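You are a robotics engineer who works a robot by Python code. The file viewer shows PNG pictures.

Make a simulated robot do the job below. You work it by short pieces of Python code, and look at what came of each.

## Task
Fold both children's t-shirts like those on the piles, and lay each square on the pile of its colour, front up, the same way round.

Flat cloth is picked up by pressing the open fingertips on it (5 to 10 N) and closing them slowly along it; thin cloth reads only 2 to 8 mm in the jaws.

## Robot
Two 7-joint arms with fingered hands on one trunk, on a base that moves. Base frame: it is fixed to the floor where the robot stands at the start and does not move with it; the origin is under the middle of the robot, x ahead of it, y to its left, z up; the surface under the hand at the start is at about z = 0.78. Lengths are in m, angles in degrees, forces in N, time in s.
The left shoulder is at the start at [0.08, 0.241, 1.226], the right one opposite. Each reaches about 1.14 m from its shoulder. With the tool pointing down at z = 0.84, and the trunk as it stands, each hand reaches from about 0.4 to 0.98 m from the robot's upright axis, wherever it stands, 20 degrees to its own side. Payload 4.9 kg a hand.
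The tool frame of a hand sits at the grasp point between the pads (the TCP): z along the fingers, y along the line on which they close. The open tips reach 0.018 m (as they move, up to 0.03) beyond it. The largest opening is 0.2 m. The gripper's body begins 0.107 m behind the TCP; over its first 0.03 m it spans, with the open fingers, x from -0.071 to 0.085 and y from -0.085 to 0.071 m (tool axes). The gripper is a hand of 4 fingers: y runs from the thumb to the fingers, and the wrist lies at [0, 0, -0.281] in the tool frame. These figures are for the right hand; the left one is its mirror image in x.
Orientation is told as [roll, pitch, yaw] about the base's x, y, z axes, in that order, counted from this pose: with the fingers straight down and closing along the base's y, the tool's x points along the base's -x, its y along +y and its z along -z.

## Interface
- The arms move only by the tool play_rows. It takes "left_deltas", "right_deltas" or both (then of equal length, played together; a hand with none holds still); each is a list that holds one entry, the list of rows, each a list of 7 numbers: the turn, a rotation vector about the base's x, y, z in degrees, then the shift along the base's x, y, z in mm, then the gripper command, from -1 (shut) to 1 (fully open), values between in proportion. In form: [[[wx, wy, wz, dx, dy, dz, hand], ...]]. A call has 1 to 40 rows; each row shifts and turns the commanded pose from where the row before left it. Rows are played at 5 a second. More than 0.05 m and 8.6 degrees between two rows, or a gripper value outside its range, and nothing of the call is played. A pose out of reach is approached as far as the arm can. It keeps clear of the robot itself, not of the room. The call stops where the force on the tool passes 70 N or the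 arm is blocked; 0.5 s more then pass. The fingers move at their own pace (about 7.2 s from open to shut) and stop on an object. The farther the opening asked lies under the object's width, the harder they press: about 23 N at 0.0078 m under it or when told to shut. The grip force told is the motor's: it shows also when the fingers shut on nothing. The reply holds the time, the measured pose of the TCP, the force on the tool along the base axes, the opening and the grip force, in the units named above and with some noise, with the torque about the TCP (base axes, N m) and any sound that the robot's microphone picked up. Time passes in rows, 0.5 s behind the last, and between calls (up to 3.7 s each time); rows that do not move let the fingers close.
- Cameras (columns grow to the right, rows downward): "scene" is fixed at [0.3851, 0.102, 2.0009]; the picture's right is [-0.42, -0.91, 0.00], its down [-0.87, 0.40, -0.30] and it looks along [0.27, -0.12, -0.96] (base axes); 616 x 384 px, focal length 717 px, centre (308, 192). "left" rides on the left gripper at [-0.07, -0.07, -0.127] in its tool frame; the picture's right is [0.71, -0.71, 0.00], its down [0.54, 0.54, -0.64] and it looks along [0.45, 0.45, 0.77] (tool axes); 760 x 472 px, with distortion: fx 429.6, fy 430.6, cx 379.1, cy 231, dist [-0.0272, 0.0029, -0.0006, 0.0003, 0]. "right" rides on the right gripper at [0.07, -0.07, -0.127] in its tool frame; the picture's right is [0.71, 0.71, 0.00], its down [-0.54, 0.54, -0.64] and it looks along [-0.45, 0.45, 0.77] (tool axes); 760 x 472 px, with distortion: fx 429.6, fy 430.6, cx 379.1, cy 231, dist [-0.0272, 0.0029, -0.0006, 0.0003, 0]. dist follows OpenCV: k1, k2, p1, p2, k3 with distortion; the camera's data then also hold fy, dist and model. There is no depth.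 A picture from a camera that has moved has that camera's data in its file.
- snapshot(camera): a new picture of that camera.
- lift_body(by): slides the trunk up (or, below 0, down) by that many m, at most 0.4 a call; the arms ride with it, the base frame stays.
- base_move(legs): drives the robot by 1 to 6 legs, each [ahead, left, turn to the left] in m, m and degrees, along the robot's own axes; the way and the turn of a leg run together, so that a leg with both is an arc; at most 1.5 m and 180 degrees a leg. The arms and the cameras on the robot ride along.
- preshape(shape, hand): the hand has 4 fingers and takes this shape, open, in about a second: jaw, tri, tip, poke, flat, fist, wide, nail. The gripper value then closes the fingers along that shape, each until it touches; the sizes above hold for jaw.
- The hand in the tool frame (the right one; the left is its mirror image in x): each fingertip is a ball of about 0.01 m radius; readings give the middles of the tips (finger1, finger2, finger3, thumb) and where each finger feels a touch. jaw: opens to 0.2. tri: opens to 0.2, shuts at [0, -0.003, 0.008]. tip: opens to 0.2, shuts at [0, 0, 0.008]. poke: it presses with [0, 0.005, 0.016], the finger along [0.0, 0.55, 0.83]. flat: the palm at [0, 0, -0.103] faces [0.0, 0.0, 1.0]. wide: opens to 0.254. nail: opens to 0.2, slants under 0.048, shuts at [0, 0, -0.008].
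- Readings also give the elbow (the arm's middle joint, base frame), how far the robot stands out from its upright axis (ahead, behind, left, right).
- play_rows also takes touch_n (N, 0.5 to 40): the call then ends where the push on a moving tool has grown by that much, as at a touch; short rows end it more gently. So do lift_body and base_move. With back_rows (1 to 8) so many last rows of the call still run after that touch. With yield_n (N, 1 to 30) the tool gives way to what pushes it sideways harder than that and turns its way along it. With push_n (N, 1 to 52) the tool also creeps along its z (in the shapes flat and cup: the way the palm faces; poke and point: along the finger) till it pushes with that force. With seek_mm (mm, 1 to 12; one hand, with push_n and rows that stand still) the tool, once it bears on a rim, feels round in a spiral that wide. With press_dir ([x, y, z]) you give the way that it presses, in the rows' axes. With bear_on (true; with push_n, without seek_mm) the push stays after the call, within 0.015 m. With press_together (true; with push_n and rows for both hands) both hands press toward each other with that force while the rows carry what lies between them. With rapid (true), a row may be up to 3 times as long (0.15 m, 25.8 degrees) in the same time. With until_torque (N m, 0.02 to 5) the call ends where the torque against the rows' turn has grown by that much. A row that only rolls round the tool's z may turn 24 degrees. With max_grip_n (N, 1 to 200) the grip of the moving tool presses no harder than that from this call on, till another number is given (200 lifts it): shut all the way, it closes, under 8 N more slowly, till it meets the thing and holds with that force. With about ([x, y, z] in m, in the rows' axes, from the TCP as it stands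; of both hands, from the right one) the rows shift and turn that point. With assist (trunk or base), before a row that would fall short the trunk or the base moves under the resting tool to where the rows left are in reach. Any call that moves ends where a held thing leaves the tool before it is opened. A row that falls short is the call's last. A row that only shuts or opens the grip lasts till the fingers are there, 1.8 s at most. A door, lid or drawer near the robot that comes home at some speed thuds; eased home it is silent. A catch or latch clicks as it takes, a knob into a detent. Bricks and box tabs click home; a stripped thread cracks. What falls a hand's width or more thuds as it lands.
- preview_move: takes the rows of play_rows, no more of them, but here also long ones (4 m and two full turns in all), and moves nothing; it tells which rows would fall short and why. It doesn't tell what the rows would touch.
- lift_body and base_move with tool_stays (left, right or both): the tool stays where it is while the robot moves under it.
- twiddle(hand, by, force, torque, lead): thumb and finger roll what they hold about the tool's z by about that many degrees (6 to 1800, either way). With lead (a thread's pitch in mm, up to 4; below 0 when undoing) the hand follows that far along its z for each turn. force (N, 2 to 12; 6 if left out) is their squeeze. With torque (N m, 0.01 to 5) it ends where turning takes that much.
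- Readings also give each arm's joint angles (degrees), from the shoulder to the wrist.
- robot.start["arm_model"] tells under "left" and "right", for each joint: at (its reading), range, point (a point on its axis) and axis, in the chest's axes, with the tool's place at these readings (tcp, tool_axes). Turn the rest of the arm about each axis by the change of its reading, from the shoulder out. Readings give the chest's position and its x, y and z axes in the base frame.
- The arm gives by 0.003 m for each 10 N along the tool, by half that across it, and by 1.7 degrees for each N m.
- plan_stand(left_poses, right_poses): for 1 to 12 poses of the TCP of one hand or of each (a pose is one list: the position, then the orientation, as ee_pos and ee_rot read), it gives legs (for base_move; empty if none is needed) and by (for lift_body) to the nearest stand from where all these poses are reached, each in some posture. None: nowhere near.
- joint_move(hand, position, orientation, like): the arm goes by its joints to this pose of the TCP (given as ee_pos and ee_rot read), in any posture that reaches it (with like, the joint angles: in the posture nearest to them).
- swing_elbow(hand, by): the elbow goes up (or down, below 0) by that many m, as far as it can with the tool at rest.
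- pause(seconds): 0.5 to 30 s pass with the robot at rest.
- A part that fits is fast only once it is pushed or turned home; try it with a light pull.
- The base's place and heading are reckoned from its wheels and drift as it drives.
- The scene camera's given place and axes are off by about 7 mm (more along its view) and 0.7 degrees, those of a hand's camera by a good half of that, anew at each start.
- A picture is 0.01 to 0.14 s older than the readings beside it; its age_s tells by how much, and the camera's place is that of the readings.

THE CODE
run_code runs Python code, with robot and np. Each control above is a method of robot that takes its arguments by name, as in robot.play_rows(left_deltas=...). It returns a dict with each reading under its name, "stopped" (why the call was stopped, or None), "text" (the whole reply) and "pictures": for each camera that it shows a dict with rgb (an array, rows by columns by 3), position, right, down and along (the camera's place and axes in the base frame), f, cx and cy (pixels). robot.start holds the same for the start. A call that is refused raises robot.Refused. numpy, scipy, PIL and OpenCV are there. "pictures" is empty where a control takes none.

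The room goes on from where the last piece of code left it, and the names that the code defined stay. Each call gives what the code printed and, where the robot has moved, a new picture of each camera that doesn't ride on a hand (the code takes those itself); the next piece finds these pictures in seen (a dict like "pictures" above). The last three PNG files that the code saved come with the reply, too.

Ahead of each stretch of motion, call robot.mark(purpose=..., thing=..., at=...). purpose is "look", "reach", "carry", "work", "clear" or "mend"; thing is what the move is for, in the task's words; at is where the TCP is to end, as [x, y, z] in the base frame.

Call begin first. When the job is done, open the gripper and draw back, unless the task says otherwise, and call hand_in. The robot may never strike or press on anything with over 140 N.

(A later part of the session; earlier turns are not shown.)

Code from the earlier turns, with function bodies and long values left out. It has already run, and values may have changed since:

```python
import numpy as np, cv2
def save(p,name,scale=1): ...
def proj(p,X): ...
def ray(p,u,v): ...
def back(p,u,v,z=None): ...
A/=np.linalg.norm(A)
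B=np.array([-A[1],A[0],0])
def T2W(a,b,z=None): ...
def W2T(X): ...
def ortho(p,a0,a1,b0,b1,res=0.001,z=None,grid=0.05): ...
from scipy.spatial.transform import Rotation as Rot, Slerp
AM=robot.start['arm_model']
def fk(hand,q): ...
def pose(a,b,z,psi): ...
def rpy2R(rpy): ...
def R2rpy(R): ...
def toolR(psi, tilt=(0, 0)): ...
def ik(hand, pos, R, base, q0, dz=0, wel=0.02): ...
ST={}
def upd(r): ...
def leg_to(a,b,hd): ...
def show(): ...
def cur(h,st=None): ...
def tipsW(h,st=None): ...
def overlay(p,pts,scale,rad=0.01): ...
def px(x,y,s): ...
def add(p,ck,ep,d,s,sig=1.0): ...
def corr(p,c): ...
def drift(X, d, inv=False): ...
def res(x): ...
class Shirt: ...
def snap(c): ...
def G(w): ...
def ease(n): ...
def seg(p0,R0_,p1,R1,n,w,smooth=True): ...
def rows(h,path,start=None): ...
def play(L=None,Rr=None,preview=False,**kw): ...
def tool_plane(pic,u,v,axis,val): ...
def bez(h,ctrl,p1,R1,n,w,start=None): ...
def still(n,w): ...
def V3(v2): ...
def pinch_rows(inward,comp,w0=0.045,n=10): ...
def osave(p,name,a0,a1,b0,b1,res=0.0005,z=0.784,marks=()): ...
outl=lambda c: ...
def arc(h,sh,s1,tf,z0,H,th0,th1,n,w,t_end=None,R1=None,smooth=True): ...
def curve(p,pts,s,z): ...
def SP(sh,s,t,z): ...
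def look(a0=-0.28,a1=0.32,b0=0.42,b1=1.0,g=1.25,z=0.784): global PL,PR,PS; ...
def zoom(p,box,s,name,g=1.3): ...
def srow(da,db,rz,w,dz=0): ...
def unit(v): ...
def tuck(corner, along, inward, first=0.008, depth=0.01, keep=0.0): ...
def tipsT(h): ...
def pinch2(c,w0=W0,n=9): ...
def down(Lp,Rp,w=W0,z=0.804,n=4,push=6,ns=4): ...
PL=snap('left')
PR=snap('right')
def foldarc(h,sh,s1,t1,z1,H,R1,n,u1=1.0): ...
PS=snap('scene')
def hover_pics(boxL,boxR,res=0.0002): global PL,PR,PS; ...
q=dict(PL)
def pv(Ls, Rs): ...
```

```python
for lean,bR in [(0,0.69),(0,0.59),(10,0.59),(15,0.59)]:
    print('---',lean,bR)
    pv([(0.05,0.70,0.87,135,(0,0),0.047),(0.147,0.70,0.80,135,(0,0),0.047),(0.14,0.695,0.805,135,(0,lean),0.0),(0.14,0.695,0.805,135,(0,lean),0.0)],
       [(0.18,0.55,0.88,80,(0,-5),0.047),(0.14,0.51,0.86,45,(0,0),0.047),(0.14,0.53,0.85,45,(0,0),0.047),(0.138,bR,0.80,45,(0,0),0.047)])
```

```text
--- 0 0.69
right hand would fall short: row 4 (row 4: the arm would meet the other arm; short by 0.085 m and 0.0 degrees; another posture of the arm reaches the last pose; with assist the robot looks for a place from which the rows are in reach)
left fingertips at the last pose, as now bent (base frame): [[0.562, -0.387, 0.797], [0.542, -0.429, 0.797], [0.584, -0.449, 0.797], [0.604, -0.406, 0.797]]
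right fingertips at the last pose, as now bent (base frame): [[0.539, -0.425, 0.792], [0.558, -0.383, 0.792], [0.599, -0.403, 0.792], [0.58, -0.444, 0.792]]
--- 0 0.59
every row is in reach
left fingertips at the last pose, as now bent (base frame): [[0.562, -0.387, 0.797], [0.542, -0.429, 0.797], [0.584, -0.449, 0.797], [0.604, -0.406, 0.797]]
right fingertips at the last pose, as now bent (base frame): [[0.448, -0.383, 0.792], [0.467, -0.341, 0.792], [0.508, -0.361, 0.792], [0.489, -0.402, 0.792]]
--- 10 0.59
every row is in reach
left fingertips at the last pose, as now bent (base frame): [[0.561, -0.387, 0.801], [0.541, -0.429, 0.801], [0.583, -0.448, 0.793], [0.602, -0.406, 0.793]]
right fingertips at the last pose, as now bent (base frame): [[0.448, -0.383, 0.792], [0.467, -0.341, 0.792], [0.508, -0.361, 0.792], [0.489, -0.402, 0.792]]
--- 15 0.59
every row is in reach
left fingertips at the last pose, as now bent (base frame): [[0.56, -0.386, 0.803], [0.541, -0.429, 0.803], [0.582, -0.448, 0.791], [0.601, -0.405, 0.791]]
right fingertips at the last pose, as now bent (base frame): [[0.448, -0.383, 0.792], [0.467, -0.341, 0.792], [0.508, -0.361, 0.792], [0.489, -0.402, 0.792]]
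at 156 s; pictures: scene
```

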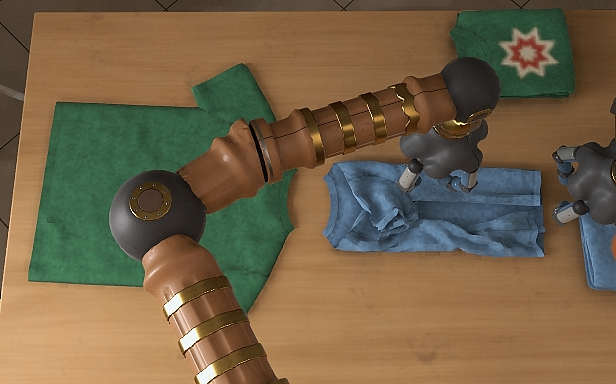

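```python
p,R=cur('right')
def ray_tool(pic,h,u,v):
    p,R=cur(h)
    X1=back(pic,(u,v),0.78) if False else None
    K=np.array([[429.6,0,379.1],[0,430.6,231],[0,0,1]]); d=np.array([-0.0272,0.0029,-0.0006,0.0003,0])
    n=cv2.undistortPoints(np.array([[[u,v]]],float),K,d)[0,0]
    dw=n[0]*np.array(pic['right'])+n[1]*np.array(pic['down'])+np.array(pic['along'])
    return R.T@(np.array(pic['position'])-p),R.T@dw
def hit(pic,h,u,v,axis,val):
    o,d=ray_tool(pic,h,u/1.5,v/1.5); t=(val-o[axis])/d[axis]; return (o+t*d).round(4)
for off in (0.010,0.013):
    print('thumb mid',hit(PR,'right',284,187,0,off),'dist',hit(PR,'right',450,198,0,off),'f1 mid',hit(PR,'right',860,187,1,-off),'dist',hit(PR,'right',717,167,1,-off))
    print('f3 dist',hit(PR,'right',420,418,1,-off),'mid',hit(PR,'right',348,560,1,-off),'f2 dist',hit(PR,'right',730,420,0,off),'mid',hit(PR,'right',797,560,0,off))
    print('thumb knuckle rim',hit(PR,'right',185,200,0,off),hit(PR,'right',225,138,0,off),hit(PR,'right',345,225,0,off),'outer edge',hit(PR,'right',25,560,0,off))
```

```text
thumb mid [ 0.01   -0.0701 -0.0421] dist [ 0.01   -0.0441 -0.0102] f1 mid [ 0.0715 -0.01   -0.0442] dist [ 0.0529 -0.01   -0.0089]
f3 dist [-0.0463 -0.01   -0.0117] mid [-0.0653 -0.01   -0.0463] f2 dist [ 0.01    0.0541 -0.0071] mid [ 0.01    0.071  -0.0435]
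thumb knuckle rim [ 0.01   -0.0783 -0.0575] [ 0.01   -0.0802 -0.0408] [ 0.01   -0.0597 -0.0407] outer edge [ 0.01   -0.0691 -0.1046]
thumb mid [ 0.013  -0.0701 -0.0464] dist [ 0.013  -0.0454 -0.0161] f1 mid [ 0.0715 -0.013  -0.0486] dist [ 0.0539 -0.013  -0.015 ]
f3 dist [-0.0404 -0.013  -0.0177] mid [-0.0585 -0.013  -0.0505] f2 dist [ 0.013   0.048  -0.0131] mid [ 0.013   0.0641 -0.0477]
thumb knuckle rim [ 0.013  -0.0779 -0.061 ] [ 0.013  -0.0797 -0.0452] [ 0.013  -0.0603 -0.0451] outer edge [ 0.013  -0.0692 -0.1059]
at 156 s; pictures: none, as the robot has not moved
```

```python
def hand_pts(h,p,R,w):
    rt=max(w,0.012)/2+0.01; k=(rt-0.0335)
    chain=[(rt,0.008,0.010),(rt+0.017,-0.011,0.013),(0.069+0.62*k,-0.046,0.016),(0.053,-0.115,0.018)]
    out=[]
    for az in (0,90,180,270):
        c,s=np.cos(np.radians(az)),np.sin(np.radians(az))
        for (r0,z0,q0),(r1,z1,q1) in zip(chain[:-1],chain[1:]):
            for t in np.linspace(0,1,6): out.append([(r0+(r1-r0)*t)*c,(r0+(r1-r0)*t)*s,z0+(z1-z0)*t,q0+(q1-q0)*t])
    out+= [[0,0,-0.15,0.062],[0,0,-0.2,0.047],[0,0,-0.24,0.045],[0,0,-0.281,0.045],[0.07*(1 if h=='right' else -1),-0.07,-0.135,0.022]]
    o=np.array(out); return p+o[:,:3]@R.T,o[:,3]
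def clear(pl,pr):
    a,ra=hand_pts('left',*pl); b,rb=hand_pts('right',*pr)
    return (np.linalg.norm(a[:,None]-b[None],axis=2)-ra[:,None]-rb[None]).min()
def lowest(h,pose):
    a,ra=hand_pts(h,*pose); return (a[:,2]-ra).min()
def chk(L,Rr):
    n=len(L) if L is not None else len(Rr)
    L_=L if L is not None else [(*cur('left'),ST['left_gripper_width'])]*n
    R_=Rr if Rr is not None else [(*cur('right'),ST['right_gripper_width'])]*n
    print('clear',np.round([clear(x,y) for x,y in zip(L_,R_)],3).tolist())
    print('low L',np.round(min(lowest('left',x) for x in L_),3),'R',np.round(min(lowest('right',x) for x in R_),3))
    for h,P in (('left',L),('right',Rr)):
        if P is not None:
            rr=np.array(rows(h,P)); print(h,'max step',np.linalg.norm(rr[:,:3],axis=1).max().round(1),np.linalg.norm(rr[:,3:6],axis=1).max().round(1))
for lean in (25,30,35):
    print(lean,clear((T2W(0.137,0.693,0.803),toolR(131.5,(0,lean)),0.024),(T2W(0.138,0.59,0.80),toolR(45),0.047)),lowest('left',(T2W(0.137,0.693,0.803),toolR(131.5,(0,lean)),0.024)))
for lean in (12,15,18,21):
    print(lean,clear((T2W(0.13,0.693,0.803),toolR(135,(0,lean)),0.024),(T2W(0.13,0.598,0.80),toolR(45,(0,-lean)),0.024)))
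n=16
Lp=(0.1466,0.7014)
L=bez('left',[T2W(0.10,0.703,0.895),T2W(*Lp,0.87)],T2W(*Lp,0.806),toolR(131.5),n,0.048)
Rr=bez('right',[T2W(0.22,0.56,0.89),T2W(0.16,0.53,0.88)],T2W(0.142,0.535,0.855),toolR(45),n,0.048)
chk(L,Rr)
play(L,Rr,preview=True)
```

```text
25 0.0024280520935713763 0.7787860456772137
30 0.007961032158358538 0.7778332838410456
35 0.012473430067202765 0.7769959498727607
12 -0.003300263048594987
15 0.0024263234480786725
18 0.008326342024799455
21 0.014381121710466509
clear [0.108, 0.093, 0.078, 0.065, 0.052, 0.038, 0.028, 0.021, 0.02, 0.023, 0.028, 0.034, 0.04, 0.04, 0.04, 0.04]
low L 0.788 R 0.837
left max step 0.3 22.1
right max step 7.8 13.3
every row is in reach
left fingertips at the last pose, as now bent (base frame): [[0.566, -0.395, 0.798], [0.544, -0.436, 0.798], [0.586, -0.458, 0.798], [0.608, -0.417, 0.798]]
right fingertips at the last pose, as now bent (base frame): [[0.397, -0.363, 0.847], [0.415, -0.321, 0.847], [0.457, -0.341, 0.847], [0.438, -0.382, 0.847]]
at 156 s; pictures: scene
```

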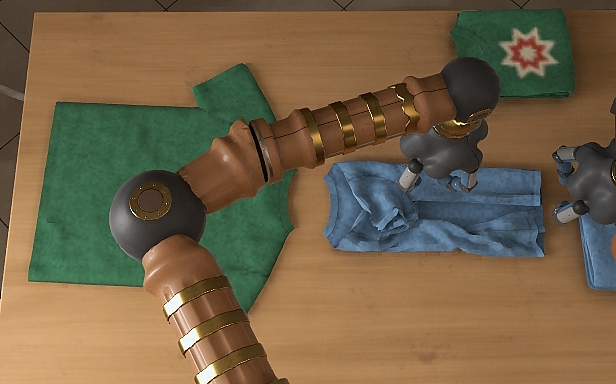

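```python
robot.mark(purpose='reach',thing='blue t-shirt, hem corners',at=[float(x) for x in T2W(*Lp,0.80)])
L=bez('left',[T2W(0.08,0.704,0.895),T2W(*Lp,0.87)],T2W(*Lp,0.815),toolR(131.5),n,0.048)
Rr=bez('right',[T2W(0.23,0.54,0.89),T2W(0.17,0.525,0.88)],T2W(0.142,0.535,0.855),toolR(45),n,0.048)
chk(L,Rr)
play(L,Rr)
hover_pics(Lp,(0.138,0.59))
osave(PS,'o1.png',-0.28,0.32,0.45,0.85)
```

```text
clear [0.112, 0.101, 0.09, 0.079, 0.067, 0.055, 0.046, 0.039, 0.035, 0.035, 0.036, 0.039, 0.042, 0.041, 0.039, 0.039]
low L 0.797 R 0.837
left max step 0.3 20.7
right max step 7.8 15.2
left T [0.1465 0.7012] z 0.8142 rpy [0.0, 0.1, 107.1] psi 131.8 w 0.0479 gf 0.1 F [-1.7, 1.0, 1.2] q [10.8, 81.2, -97.3, 89.0, 81.0, -82.2, -59.5]
right T [0.1409 0.535 ] z 0.8553 rpy [0.0, -0.1, 20.2] psi 44.9 w 0.0476 gf 0.0 F [1.1, 3.1, -0.1] q [44.6, 74.3, -96.2, 132.4, 73.9, -96.3, -46.5]
base [0.0377 0.0563] 0.69 t 159.6 stopped None
tips L [[0.1217, 0.679], [0.1691, 0.6767], [0.1704, 0.7233], [0.1235, 0.7259]] R [[0.1647, 0.5118], [0.1169, 0.5112], [0.1175, 0.5598], [0.1654, 0.5581]]
at 160 s; pictures: scene, l.png, r.png, o1.png
```

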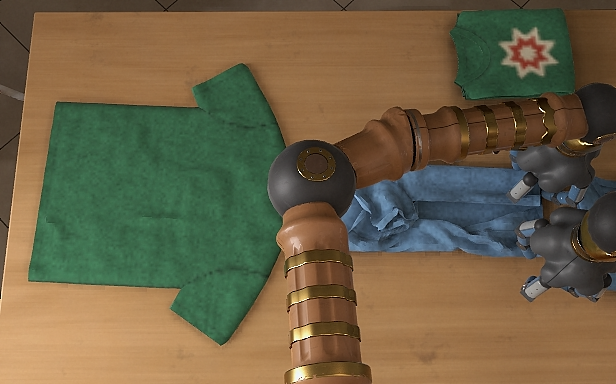

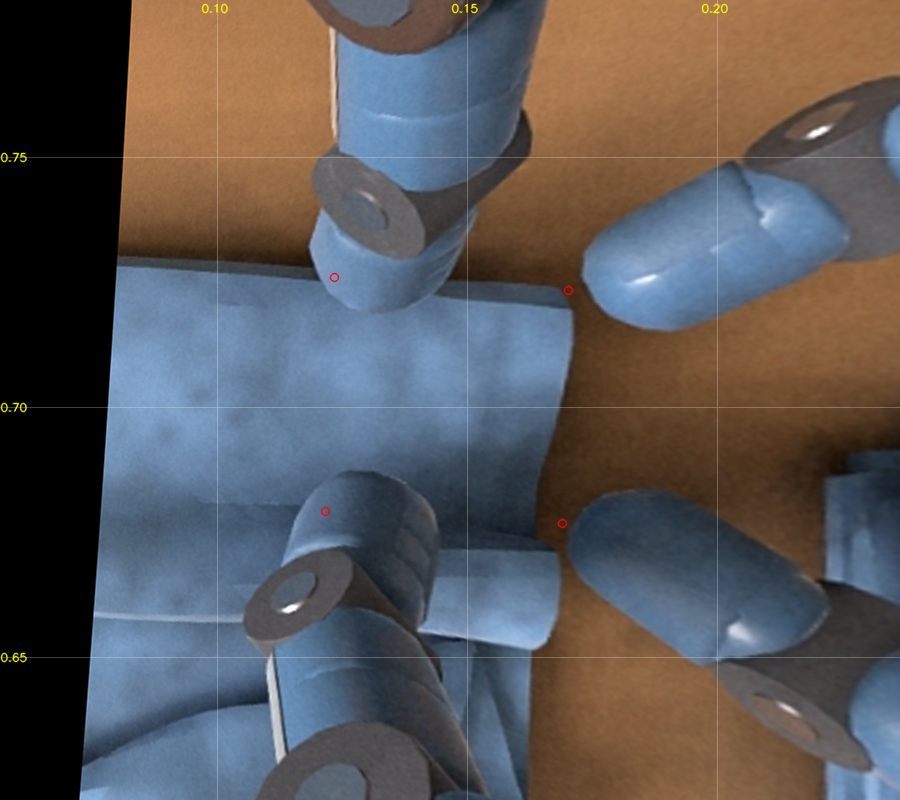

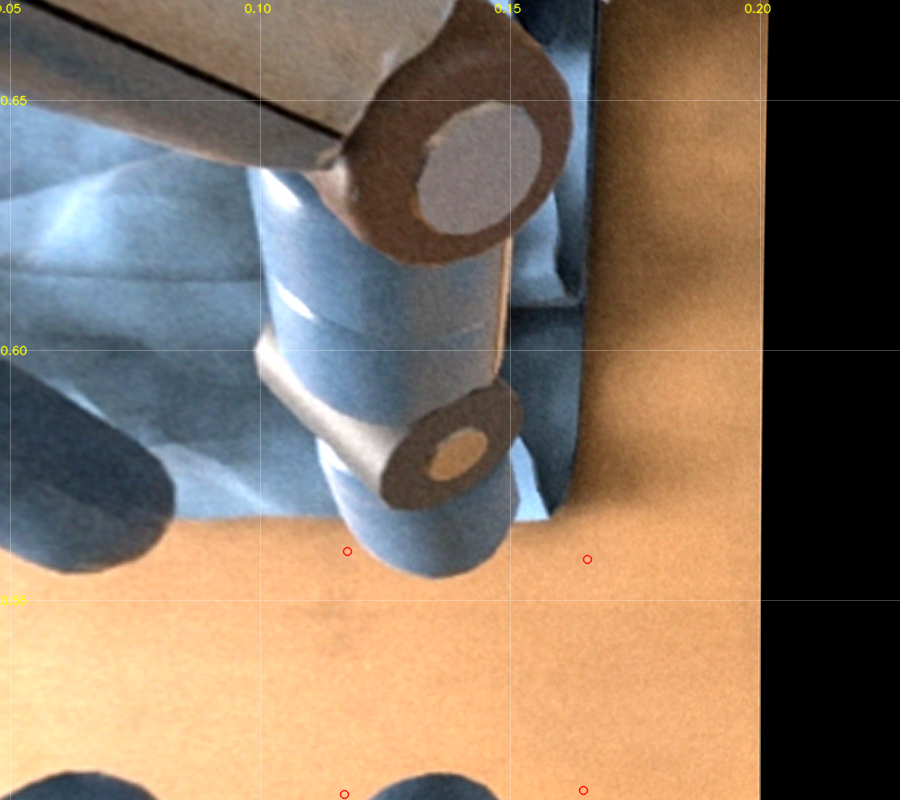

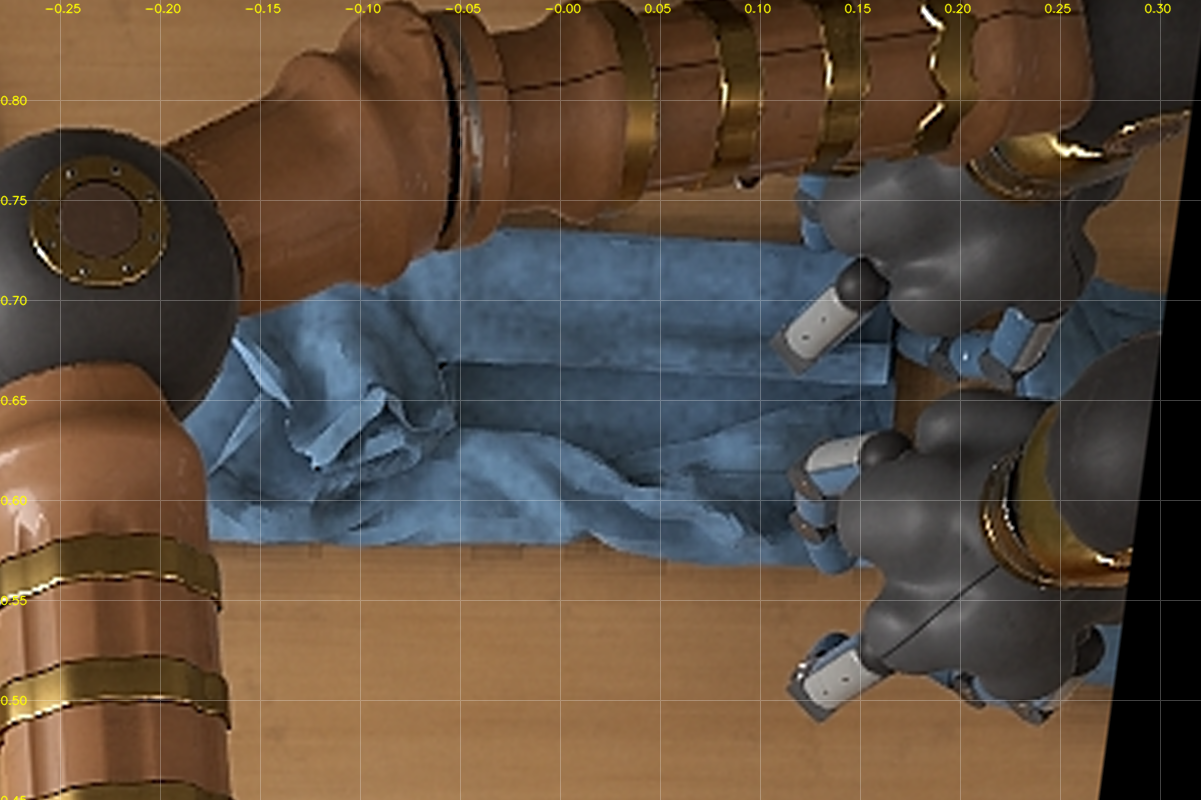

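```python
down((0.1437,0.6995),None,w=0.049,z=0.805,n=2)
r=upd(robot.play_rows(left_deltas=[still(4,0.049)+pinch2((-0.010,-0.008),0.049,9)],push_n=7)); show()
print(r['text'][:1500])
look(-0.28,0.32,0.45,0.85)
```

```text
left T [0.1437 0.6997] z 0.8062 rpy [0.0, 0.1, 107.1] psi 131.8 w 0.0484 gf 0.0 F [-2.4, -1.0, -1.0] q [11.1, 80.6, -97.7, 89.2, 80.3, -81.9, -59.5]
right T [0.1411 0.5349] z 0.8555 rpy [0.0, -0.1, 20.2] psi 44.9 w 0.0476 gf 0.0 F [1.1, 3.1, 0.1] q [44.7, 74.3, -96.2, 132.4, 73.9, -96.2, -46.5]
base [0.0377 0.0563] 0.69 t 161.0 stopped None
left T [0.1353 0.6925] z 0.7973 rpy [-0.1, 0.3, 107.1] psi 131.8 w 0.0297 gf 22.8 F [0.3, -2.8, 7.8] q [12.4, 79.7, -98.3, 91.1, 79.0, -81.6, -58.7]
right T [0.1411 0.5348] z 0.8555 rpy [0.0, -0.1, 20.2] psi 44.9 w 0.0476 gf 0.1 F [1.3, 3.1, 0.0] q [44.7, 74.3, -96.2, 132.4, 73.9, -96.2, -46.6]
base [0.0377 0.0563] 0.69 t 164.6 stopped None
time_s: 164.6
left_ee_pos: [0.5727, -0.4122, 0.7973]
left_ee_rot: [-0.1, 0.3, 107.1]
left_ft_force: [0.3, -2.8, 7.8]
left_mean force: [-0.45, -2.93, 7.16]
left_ft_torque: [0.08, -0.24, -0.11]
left_gripper_width: 0.0297
left_grasp_force: 22.8
left_shape: jaw
left_fingertips: [[-0.0137, -0.0011, 0.0029], [0.0005, 0.0134, 0.0016], [0.0132, -0.0011, 0.0007], [-0.0001, -0.0162, 0.0036]]
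left_joint angles: [12.4, 79.7, -98.3, 91.1, 79.0, -81.6, -58.7]
left_elbow: [0.63, -0.0, 1.14]
right_ee_pos: [0.427, -0.3516, 0.8555]
right_ee_rot: [0.0, -0.1, 20.2]
right_ft_force: [1.3, 3.1, 0.0]
right_mean force: [1.17, 3.13, -0.02]
right_ft_torque: [-0.72, 0.15, 0.07]
right_gripper_width: 0.0476
right_grasp_force: 0.1
right_shape: jaw
right_fingertips: [[0.0332, -0.0005, 0.0076], [-0.0001, 0.0338, 0.0088], [-0.0341, -0.0009, 0.0084], [0.0009, -0.0337, 0.0079]]
right_joint angles: [44.7, 74.3, -96.2, 132.4, 73.9, -96.2, -46.6]
right_elbow: [0.206, -0.697, 1.101]
left joints allow a turn about the tool's z of: [110.0, -250.0]
trunk travel left (down, up): [-0.244, 0.596]
robot x, y, heading: [0.0354, -0.0578, -24.0]
stands out: [0.7, 0.3, 0.36, 0.6]
chest position: [0.0391, -0.0657, 1.2312]
chest axes: [[0.9133, -0.4073, -0.0038], [0.4073, 0.9133, 0.0046], [0.0017, -0.0057, 1.0]]
at 165 s; pictures: scene, l.png, r.png, o1.png
```

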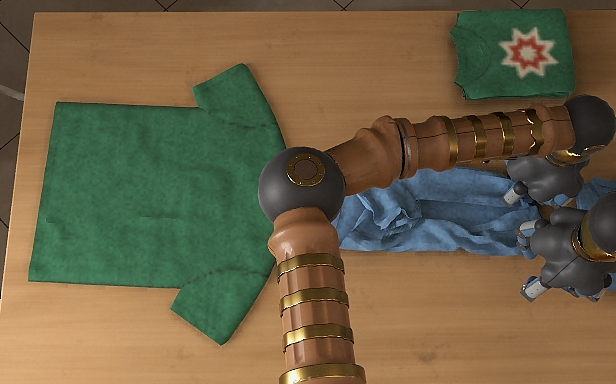

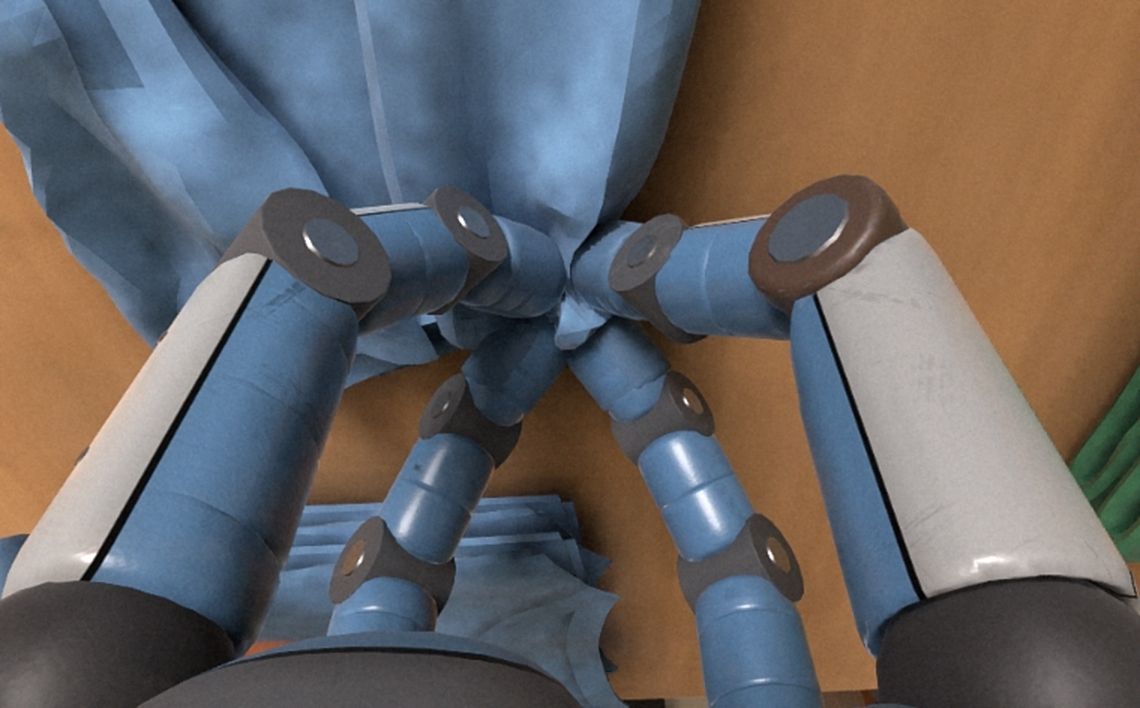

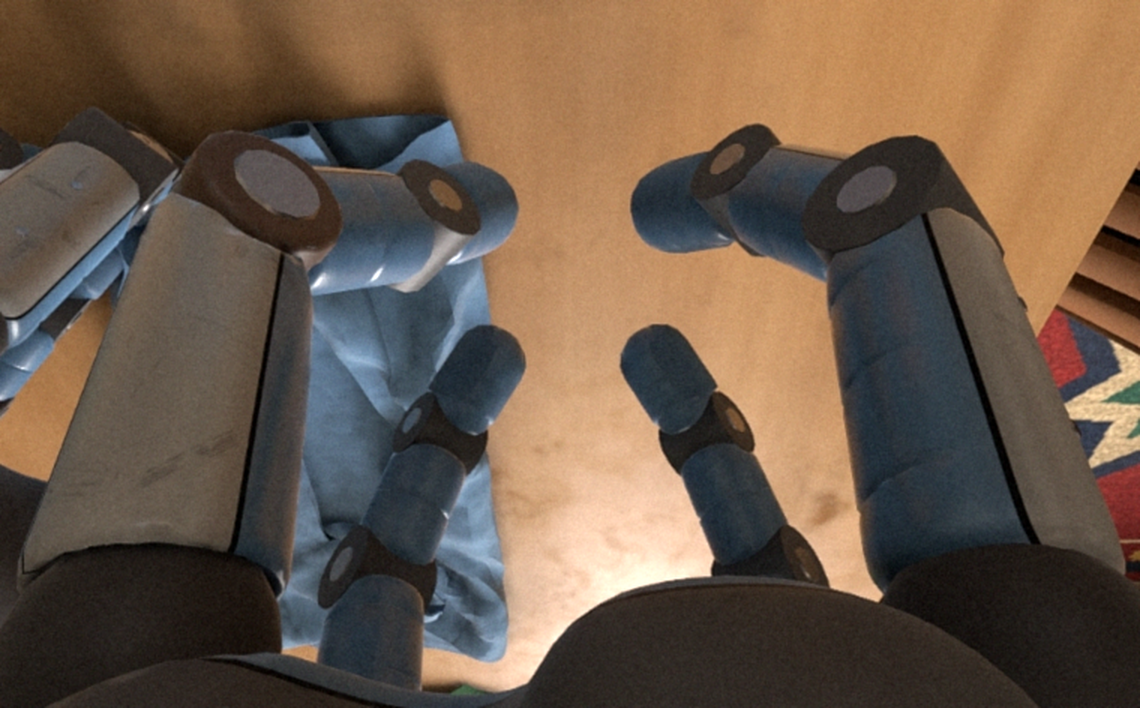

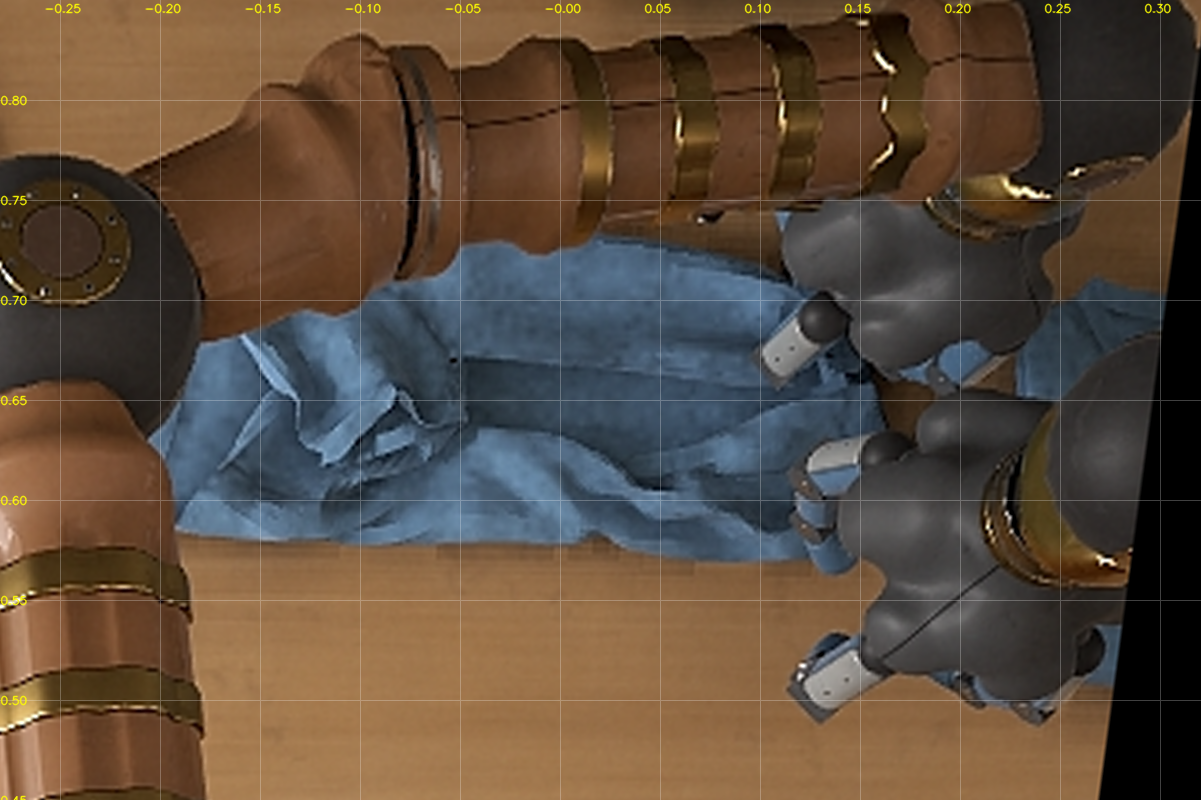

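```python
q=dict(PR); q['rgb']=np.clip(PR['rgb']*1.7,0,255); osave(q,'r.png',0.03,0.21,0.52,0.68,0.0002,z=0.785,marks=[(0.161,0.567)])
Rp=(0.139,0.591)
n=8
L=seg(*cur('left'),T2W(0.135,0.695,0.808),toolR(131.8,(0,33)),n,0)
Rr=bez('right',[T2W(0.141,0.545,0.85),T2W(*Rp,0.845)],T2W(*Rp,0.815),toolR(45),n,0.049)
L_=[(p,R,0.02) for p,R,w in L]
chk(L_,Rr)
print(clear(L_[-1],(T2W(*Rp,0.80),toolR(45),0.048)),clear(L_[-1],(T2W(Rp[0]-0.008,Rp[1]+0.008,0.797),toolR(45),0.02)))
```

```text
clear [0.038, 0.037, 0.032, 0.025, 0.016, 0.01, 0.01, 0.013]
low L 0.78 R 0.797
left max step 5.1 1.7
right max step 0.0 12.8
0.013685428945116134 0.0086239945391005
at 165 s; pictures: r.png
```

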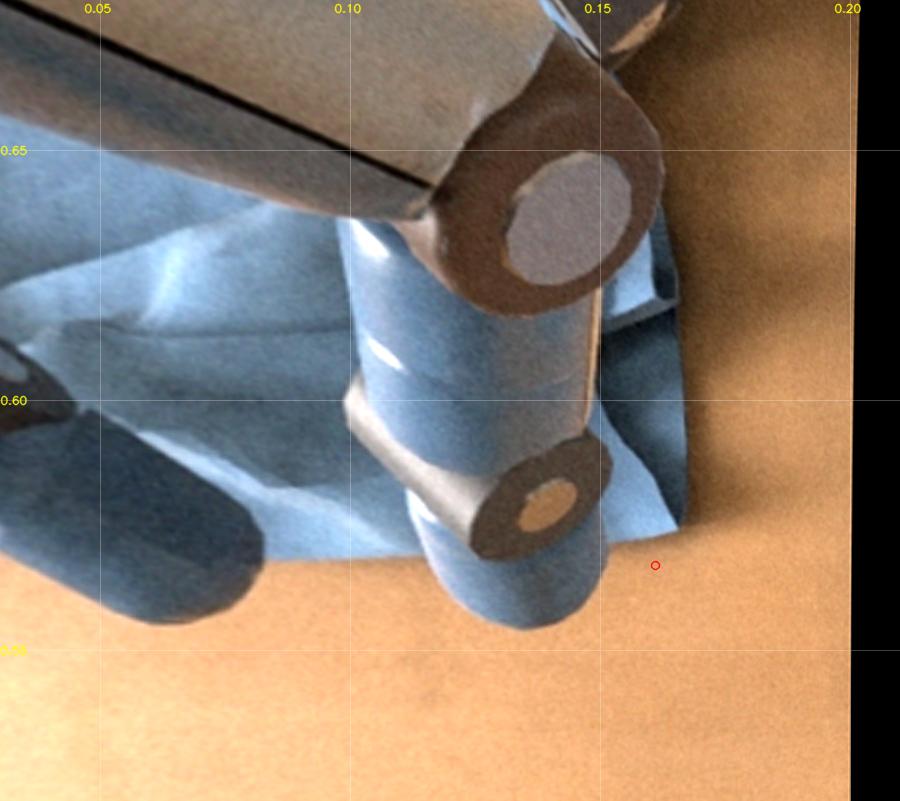

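```python
Rp=(0.1415,0.5940)
n=9
L=bez('left',[T2W(0.135,0.693,0.806)],T2W(0.135,0.694,0.811),toolR(131.8,(0,37)),n,0)
Rr=bez('right',[T2W(0.141,0.545,0.85),T2W(*Rp,0.85)],T2W(*Rp,0.806),toolR(47),n,0.049)
L_=[(p,R,0.02) for p,R,w in L]
chk(L_,Rr)
print(clear(L_[-1],(T2W(*Rp,0.80),toolR(47),0.048)),clear(L_[-1],(T2W(Rp[0]-0.008,Rp[1]+0.003,0.797),toolR(47),0.02)))
r=play(L,Rr)
hover_pics((0.135,0.69),Rp)
```

```text
clear [0.039, 0.039, 0.036, 0.03, 0.022, 0.015, 0.013, 0.012, 0.012]
low L 0.78 R 0.788
left max step 6.1 2.0
right max step 0.3 12.3
0.012878874086589814 0.010894687740631605
left T [0.1344 0.6931] z 0.8074 rpy [29.8, -23.5, 100.5] psi 125.2 w 0.028 gf 23.1 F [-1.1, -0.1, -2.6] q [-1.7, 74.5, -89.2, 47.9, 106.5, -104.0, -87.6]
right T [0.1416 0.5939] z 0.8058 rpy [0.0, 0.2, 22.1] psi 46.8 w 0.0487 gf 0.0 F [3.0, 1.9, -0.7] q [43.4, 72.7, -99.3, 121.7, 70.3, -91.8, -56.6]
base [0.0377 0.0563] 0.69 t 167.0 stopped None
tips L [[0.1217, 0.6848], [0.1433, 0.6852], [0.1427, 0.6988], [0.1236, 0.7005]] R [[0.1661, 0.5715], [0.1177, 0.5696], [0.1173, 0.6179], [0.1653, 0.6178]]
at 167 s; pictures: scene, l.png, r.png
```

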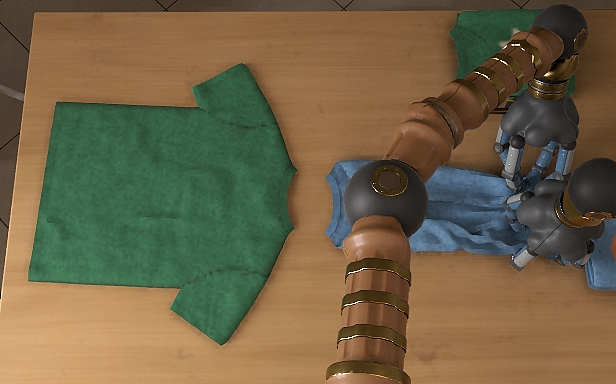

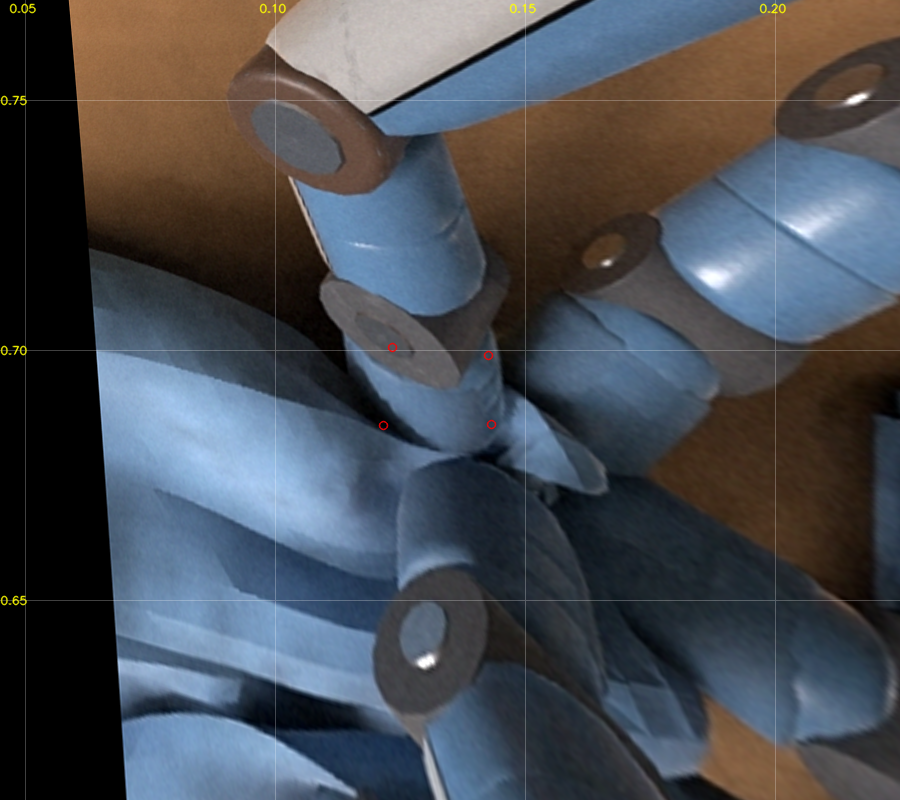

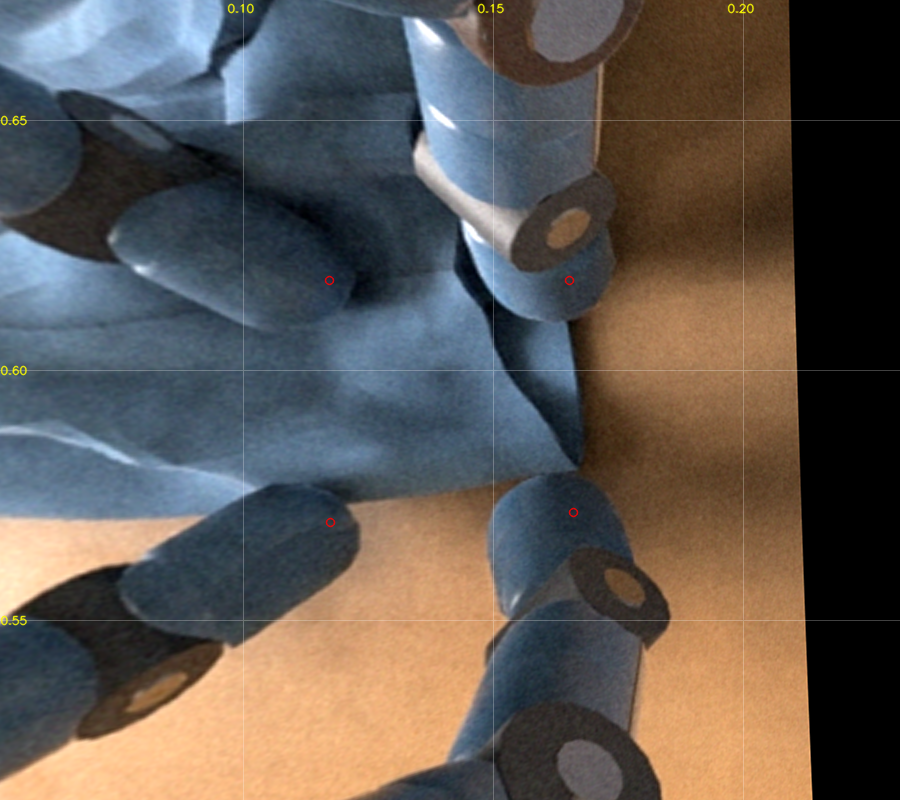

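```python
r=upd(robot.play_rows(right_deltas=[[srow(-0.002,0.003,0,0.049,-0.001)]+still(3,0.049)+pinch2((-0.008,0.002),0.049,9)],push_n=7)); show()
look(-0.28,0.32,0.45,0.85,g=1.4)
```

```text
left T [0.1344 0.6934] z 0.8074 rpy [29.7, -23.5, 100.5] psi 125.2 w 0.028 gf 23.5 F [-0.5, 0.2, -1.2] q [-1.7, 74.5, -89.2, 47.7, 106.5, -104.0, -87.7]
right T [0.132  0.5993] z 0.7957 rpy [-0.1, 0.2, 22.1] psi 46.8 w 0.0246 gf 23.5 F [2.0, -1.4, 5.9] q [41.9, 71.9, -99.7, 120.0, 69.3, -91.4, -56.6]
base [0.0377 0.0563] 0.69 t 172.9 stopped None
at 173 s; pictures: scene, l.png, r.png, o1.png
```

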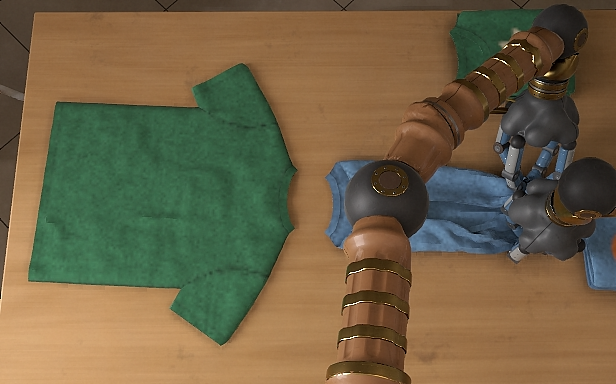

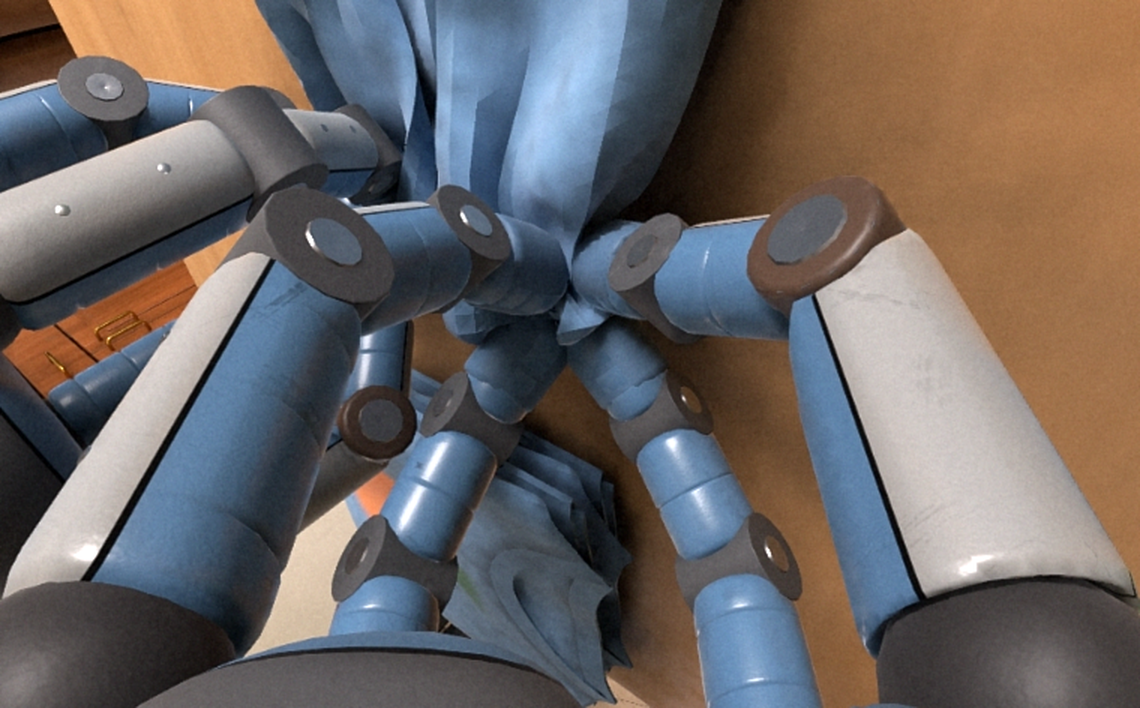

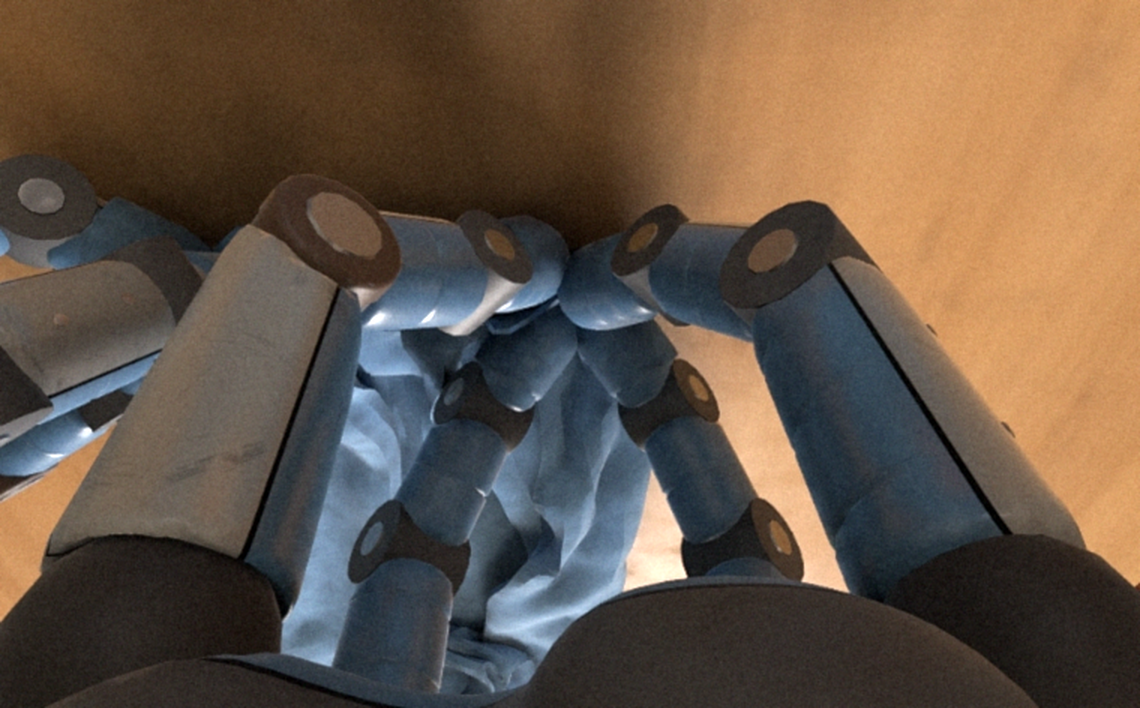

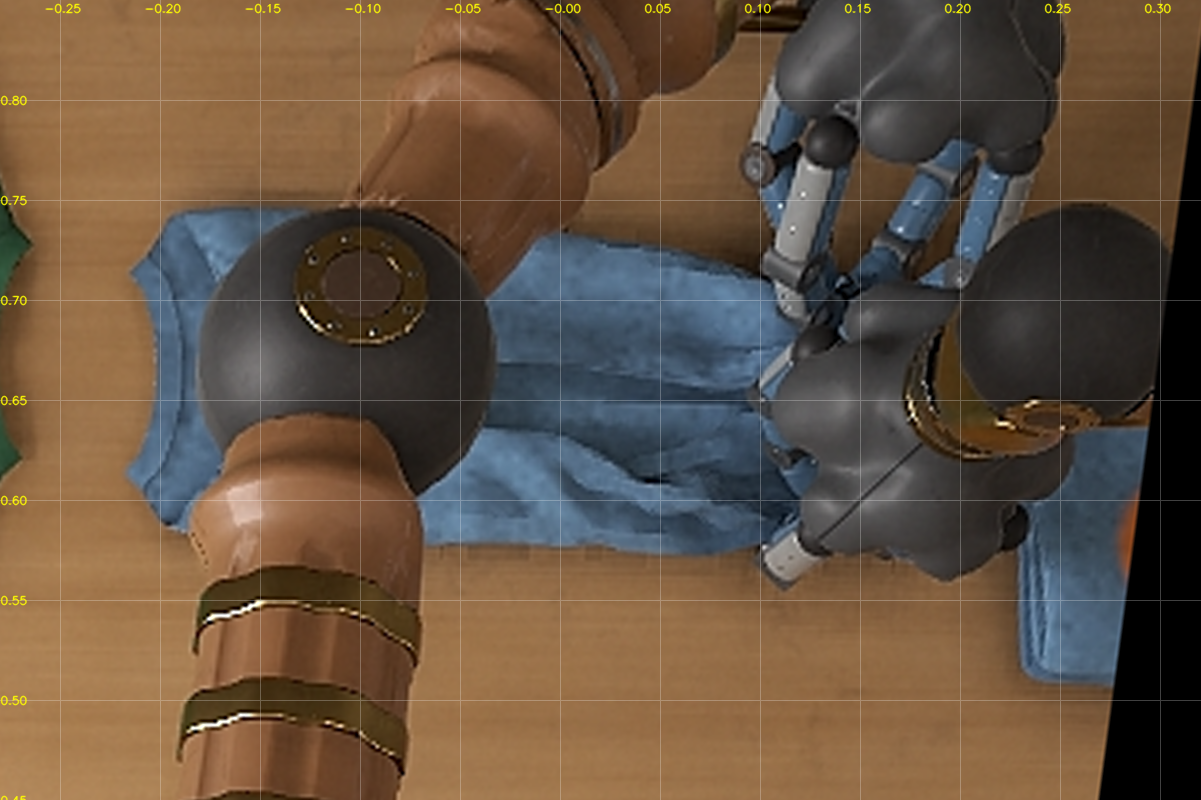

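```python
def arc2(h,end,z1,H,ori,us,start=None):
    # half-ellipse from the present place to end=(a,b); ori(u)->R
    p0,R0_=cur(h) if start is None else start; t0=W2T(p0); out=[]
    for u in us:
        k=(1-np.cos(np.pi*u))/2; q=t0+(np.array(end)-t0)*k
        out.append((T2W(q[0],q[1],p0[2]+(z1-p0[2])*k+H*np.sin(np.pi*u)),ori(u),0))
    return out
sm=lambda x: (lambda y: y*y*(3-2*y))(np.clip(x,0,1))
oL=lambda u: toolR(131.8+2*u,(-32*u,37-17*sm(u/0.4)))
oR=lambda u: toolR(47-2*u,(-32*u,-20*sm(u/0.4)))
N=24; us=ease(N)
FL=arc2('left',(-0.150,0.712),0.835,0.085,oL,us); FR=arc2('right',(-0.156,0.617),0.835,0.085,oR,us)
chk([(p,R,0.02) for p,R,w in FL],[(p,R,0.02) for p,R,w in FR])
print(np.round(us,2)); print([ (W2T(p).round(3).tolist(),round(p[2],3)) for p,R,w in FR])
print(lowest('left',FL[-1]),lowest('right',FR[-1]))
r=play(FL,FR,preview=True)
```

```text
clear [0.008, 0.008, 0.009, 0.01, 0.011, 0.012, 0.013, 0.013, 0.014, 0.013, 0.012, 0.012, 0.011, 0.01, 0.01, 0.009, 0.008, 0.008, 0.007, 0.007, 0.006, 0.006, 0.006, 0.005]
low L 0.788 R 0.784
left max step 3.2 23.4
right max step 3.6 23.9
[0.02 0.05 0.08 0.12 0.16 0.2  0.25 0.3  0.35 0.4  0.45 0.5  0.55 0.6  0.65 0.7  0.75 0.8  0.84 0.88 0.92 0.95 0.98 1.  ]
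[([0.132, 0.599], np.float64(0.802)), ([0.13, 0.599], np.float64(0.81)), ([0.127, 0.6], np.float64(0.819)), ([0.122, 0.6], np.float64(0.828)), ([0.114, 0.6], np.float64(0.839)), ([0.104, 0.601], np.float64(0.85)), ([0.09, 0.602], np.float64(0.861)), ([0.074, 0.603], np.float64(0.872)), ([0.055, 0.604], np.float64(0.881)), ([0.034, 0.605], np.float64(0.89)), ([0.011, 0.607], np.float64(0.896)), ([-0.012, 0.608], np.float64(0.9)), ([-0.035, 0.61], np.float64(0.902)), ([-0.058, 0.611], np.float64(0.902)), ([-0.079, 0.612], np.float64(0.9)), ([-0.098, 0.613], np.float64(0.895)), ([-0.114, 0.614], np.float64(0.889)), ([-0.128, 0.615], np.float64(0.882)), ([-0.138, 0.616], np.float64(0.874)), ([-0.146, 0.616], np.float64(0.865)), ([-0.151, 0.617], np.float64(0.856)), ([-0.154, 0.617], np.float64(0.848)), ([-0.156, 0.617], np.float64(0.841)), ([-0.156, 0.617], np.float64(0.835))]
0.8091798888524796 0.8091316829593853
every row is in reach
left fingertips at the last pose, as now bent (base frame): [[0.704, -0.149, 0.829], [0.699, -0.165, 0.841], [0.714, -0.172, 0.834], [0.72, -0.159, 0.822]]
right fingertips at the last pose, as now bent (base frame): [[0.618, -0.119, 0.833], [0.621, -0.108, 0.822], [0.637, -0.114, 0.828], [0.631, -0.13, 0.839]]
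at 173 s; pictures: scene
```

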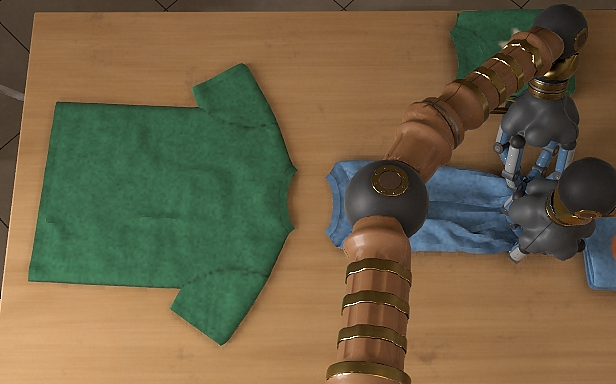

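```python
def leanR(ta,tb):
    v=ta*A+tb*B; return Rot.from_rotvec(np.radians(np.cross([0,0,1],v))).as_matrix()
def toolR2(psi,lb,la): return leanR(la,0)@toolR(psi,(0,lb))
oL=lambda u: toolR2(131.8+2*u,37-15*sm((u-0.05)/0.4),-34*u)
oR=lambda u: toolR2(47-2*u,-22*sm(u/0.35),-34*u)
FL=arc2('left',(-0.150,0.712),0.835,0.085,oL,us); FR=arc2('right',(-0.156,0.617),0.835,0.085,oR,us)
chk([(p,R,0.02) for p,R,w in FL],[(p,R,0.02) for p,R,w in FR])
print(lowest('left',FL[-1]),lowest('right',FR[-1]))
r=play(FL,FR,preview=True)
assert 'every row is in reach' in r['text']
robot.mark(purpose='work',thing='blue t-shirt, fold in half',at=[float(x) for x in FL[-1][0]])
r=play(FL[:12],FR[:12])
look(-0.28,0.32,0.45,0.85,g=1.4)
```

```text
clear [0.008, 0.009, 0.01, 0.012, 0.014, 0.016, 0.018, 0.019, 0.018, 0.016, 0.016, 0.016, 0.016, 0.016, 0.016, 0.016, 0.017, 0.017, 0.017, 0.017, 0.017, 0.017, 0.017, 0.017]
low L 0.788 R 0.784
left max step 3.1 23.4
right max step 4.3 23.9
0.809071541502313 0.8090104738950376
every row is in reach
left fingertips at the last pose, as now bent (base frame): [[0.706, -0.148, 0.829], [0.699, -0.164, 0.841], [0.712, -0.173, 0.835], [0.72, -0.161, 0.822]]
right fingertips at the last pose, as now bent (base frame): [[0.619, -0.12, 0.833], [0.62, -0.109, 0.822], [0.637, -0.113, 0.828], [0.633, -0.129, 0.839]]
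left T [-0.0096  0.7026] z 0.9061 rpy [27.7, -1.9, 104.2] psi 128.9 w 0.028 gf 23.2 F [-1.6, 0.1, 1.0] q [30.9, 76.9, -84.4, 86.7, 104.2, -94.2, -84.5]
right T [-0.0133  0.608 ] z 0.8978 rpy [-27.2, -2.1, 25.5] psi 50.2 w 0.023 gf 22.7 F [1.1, 1.7, -0.7] q [8.8, 93.9, -103.9, 117.2, 71.3, -98.6, -30.0]
base [0.0377 0.0563] 0.69 t 176.6 stopped None
at 177 s; pictures: scene, l.png, r.png, o1.png
```

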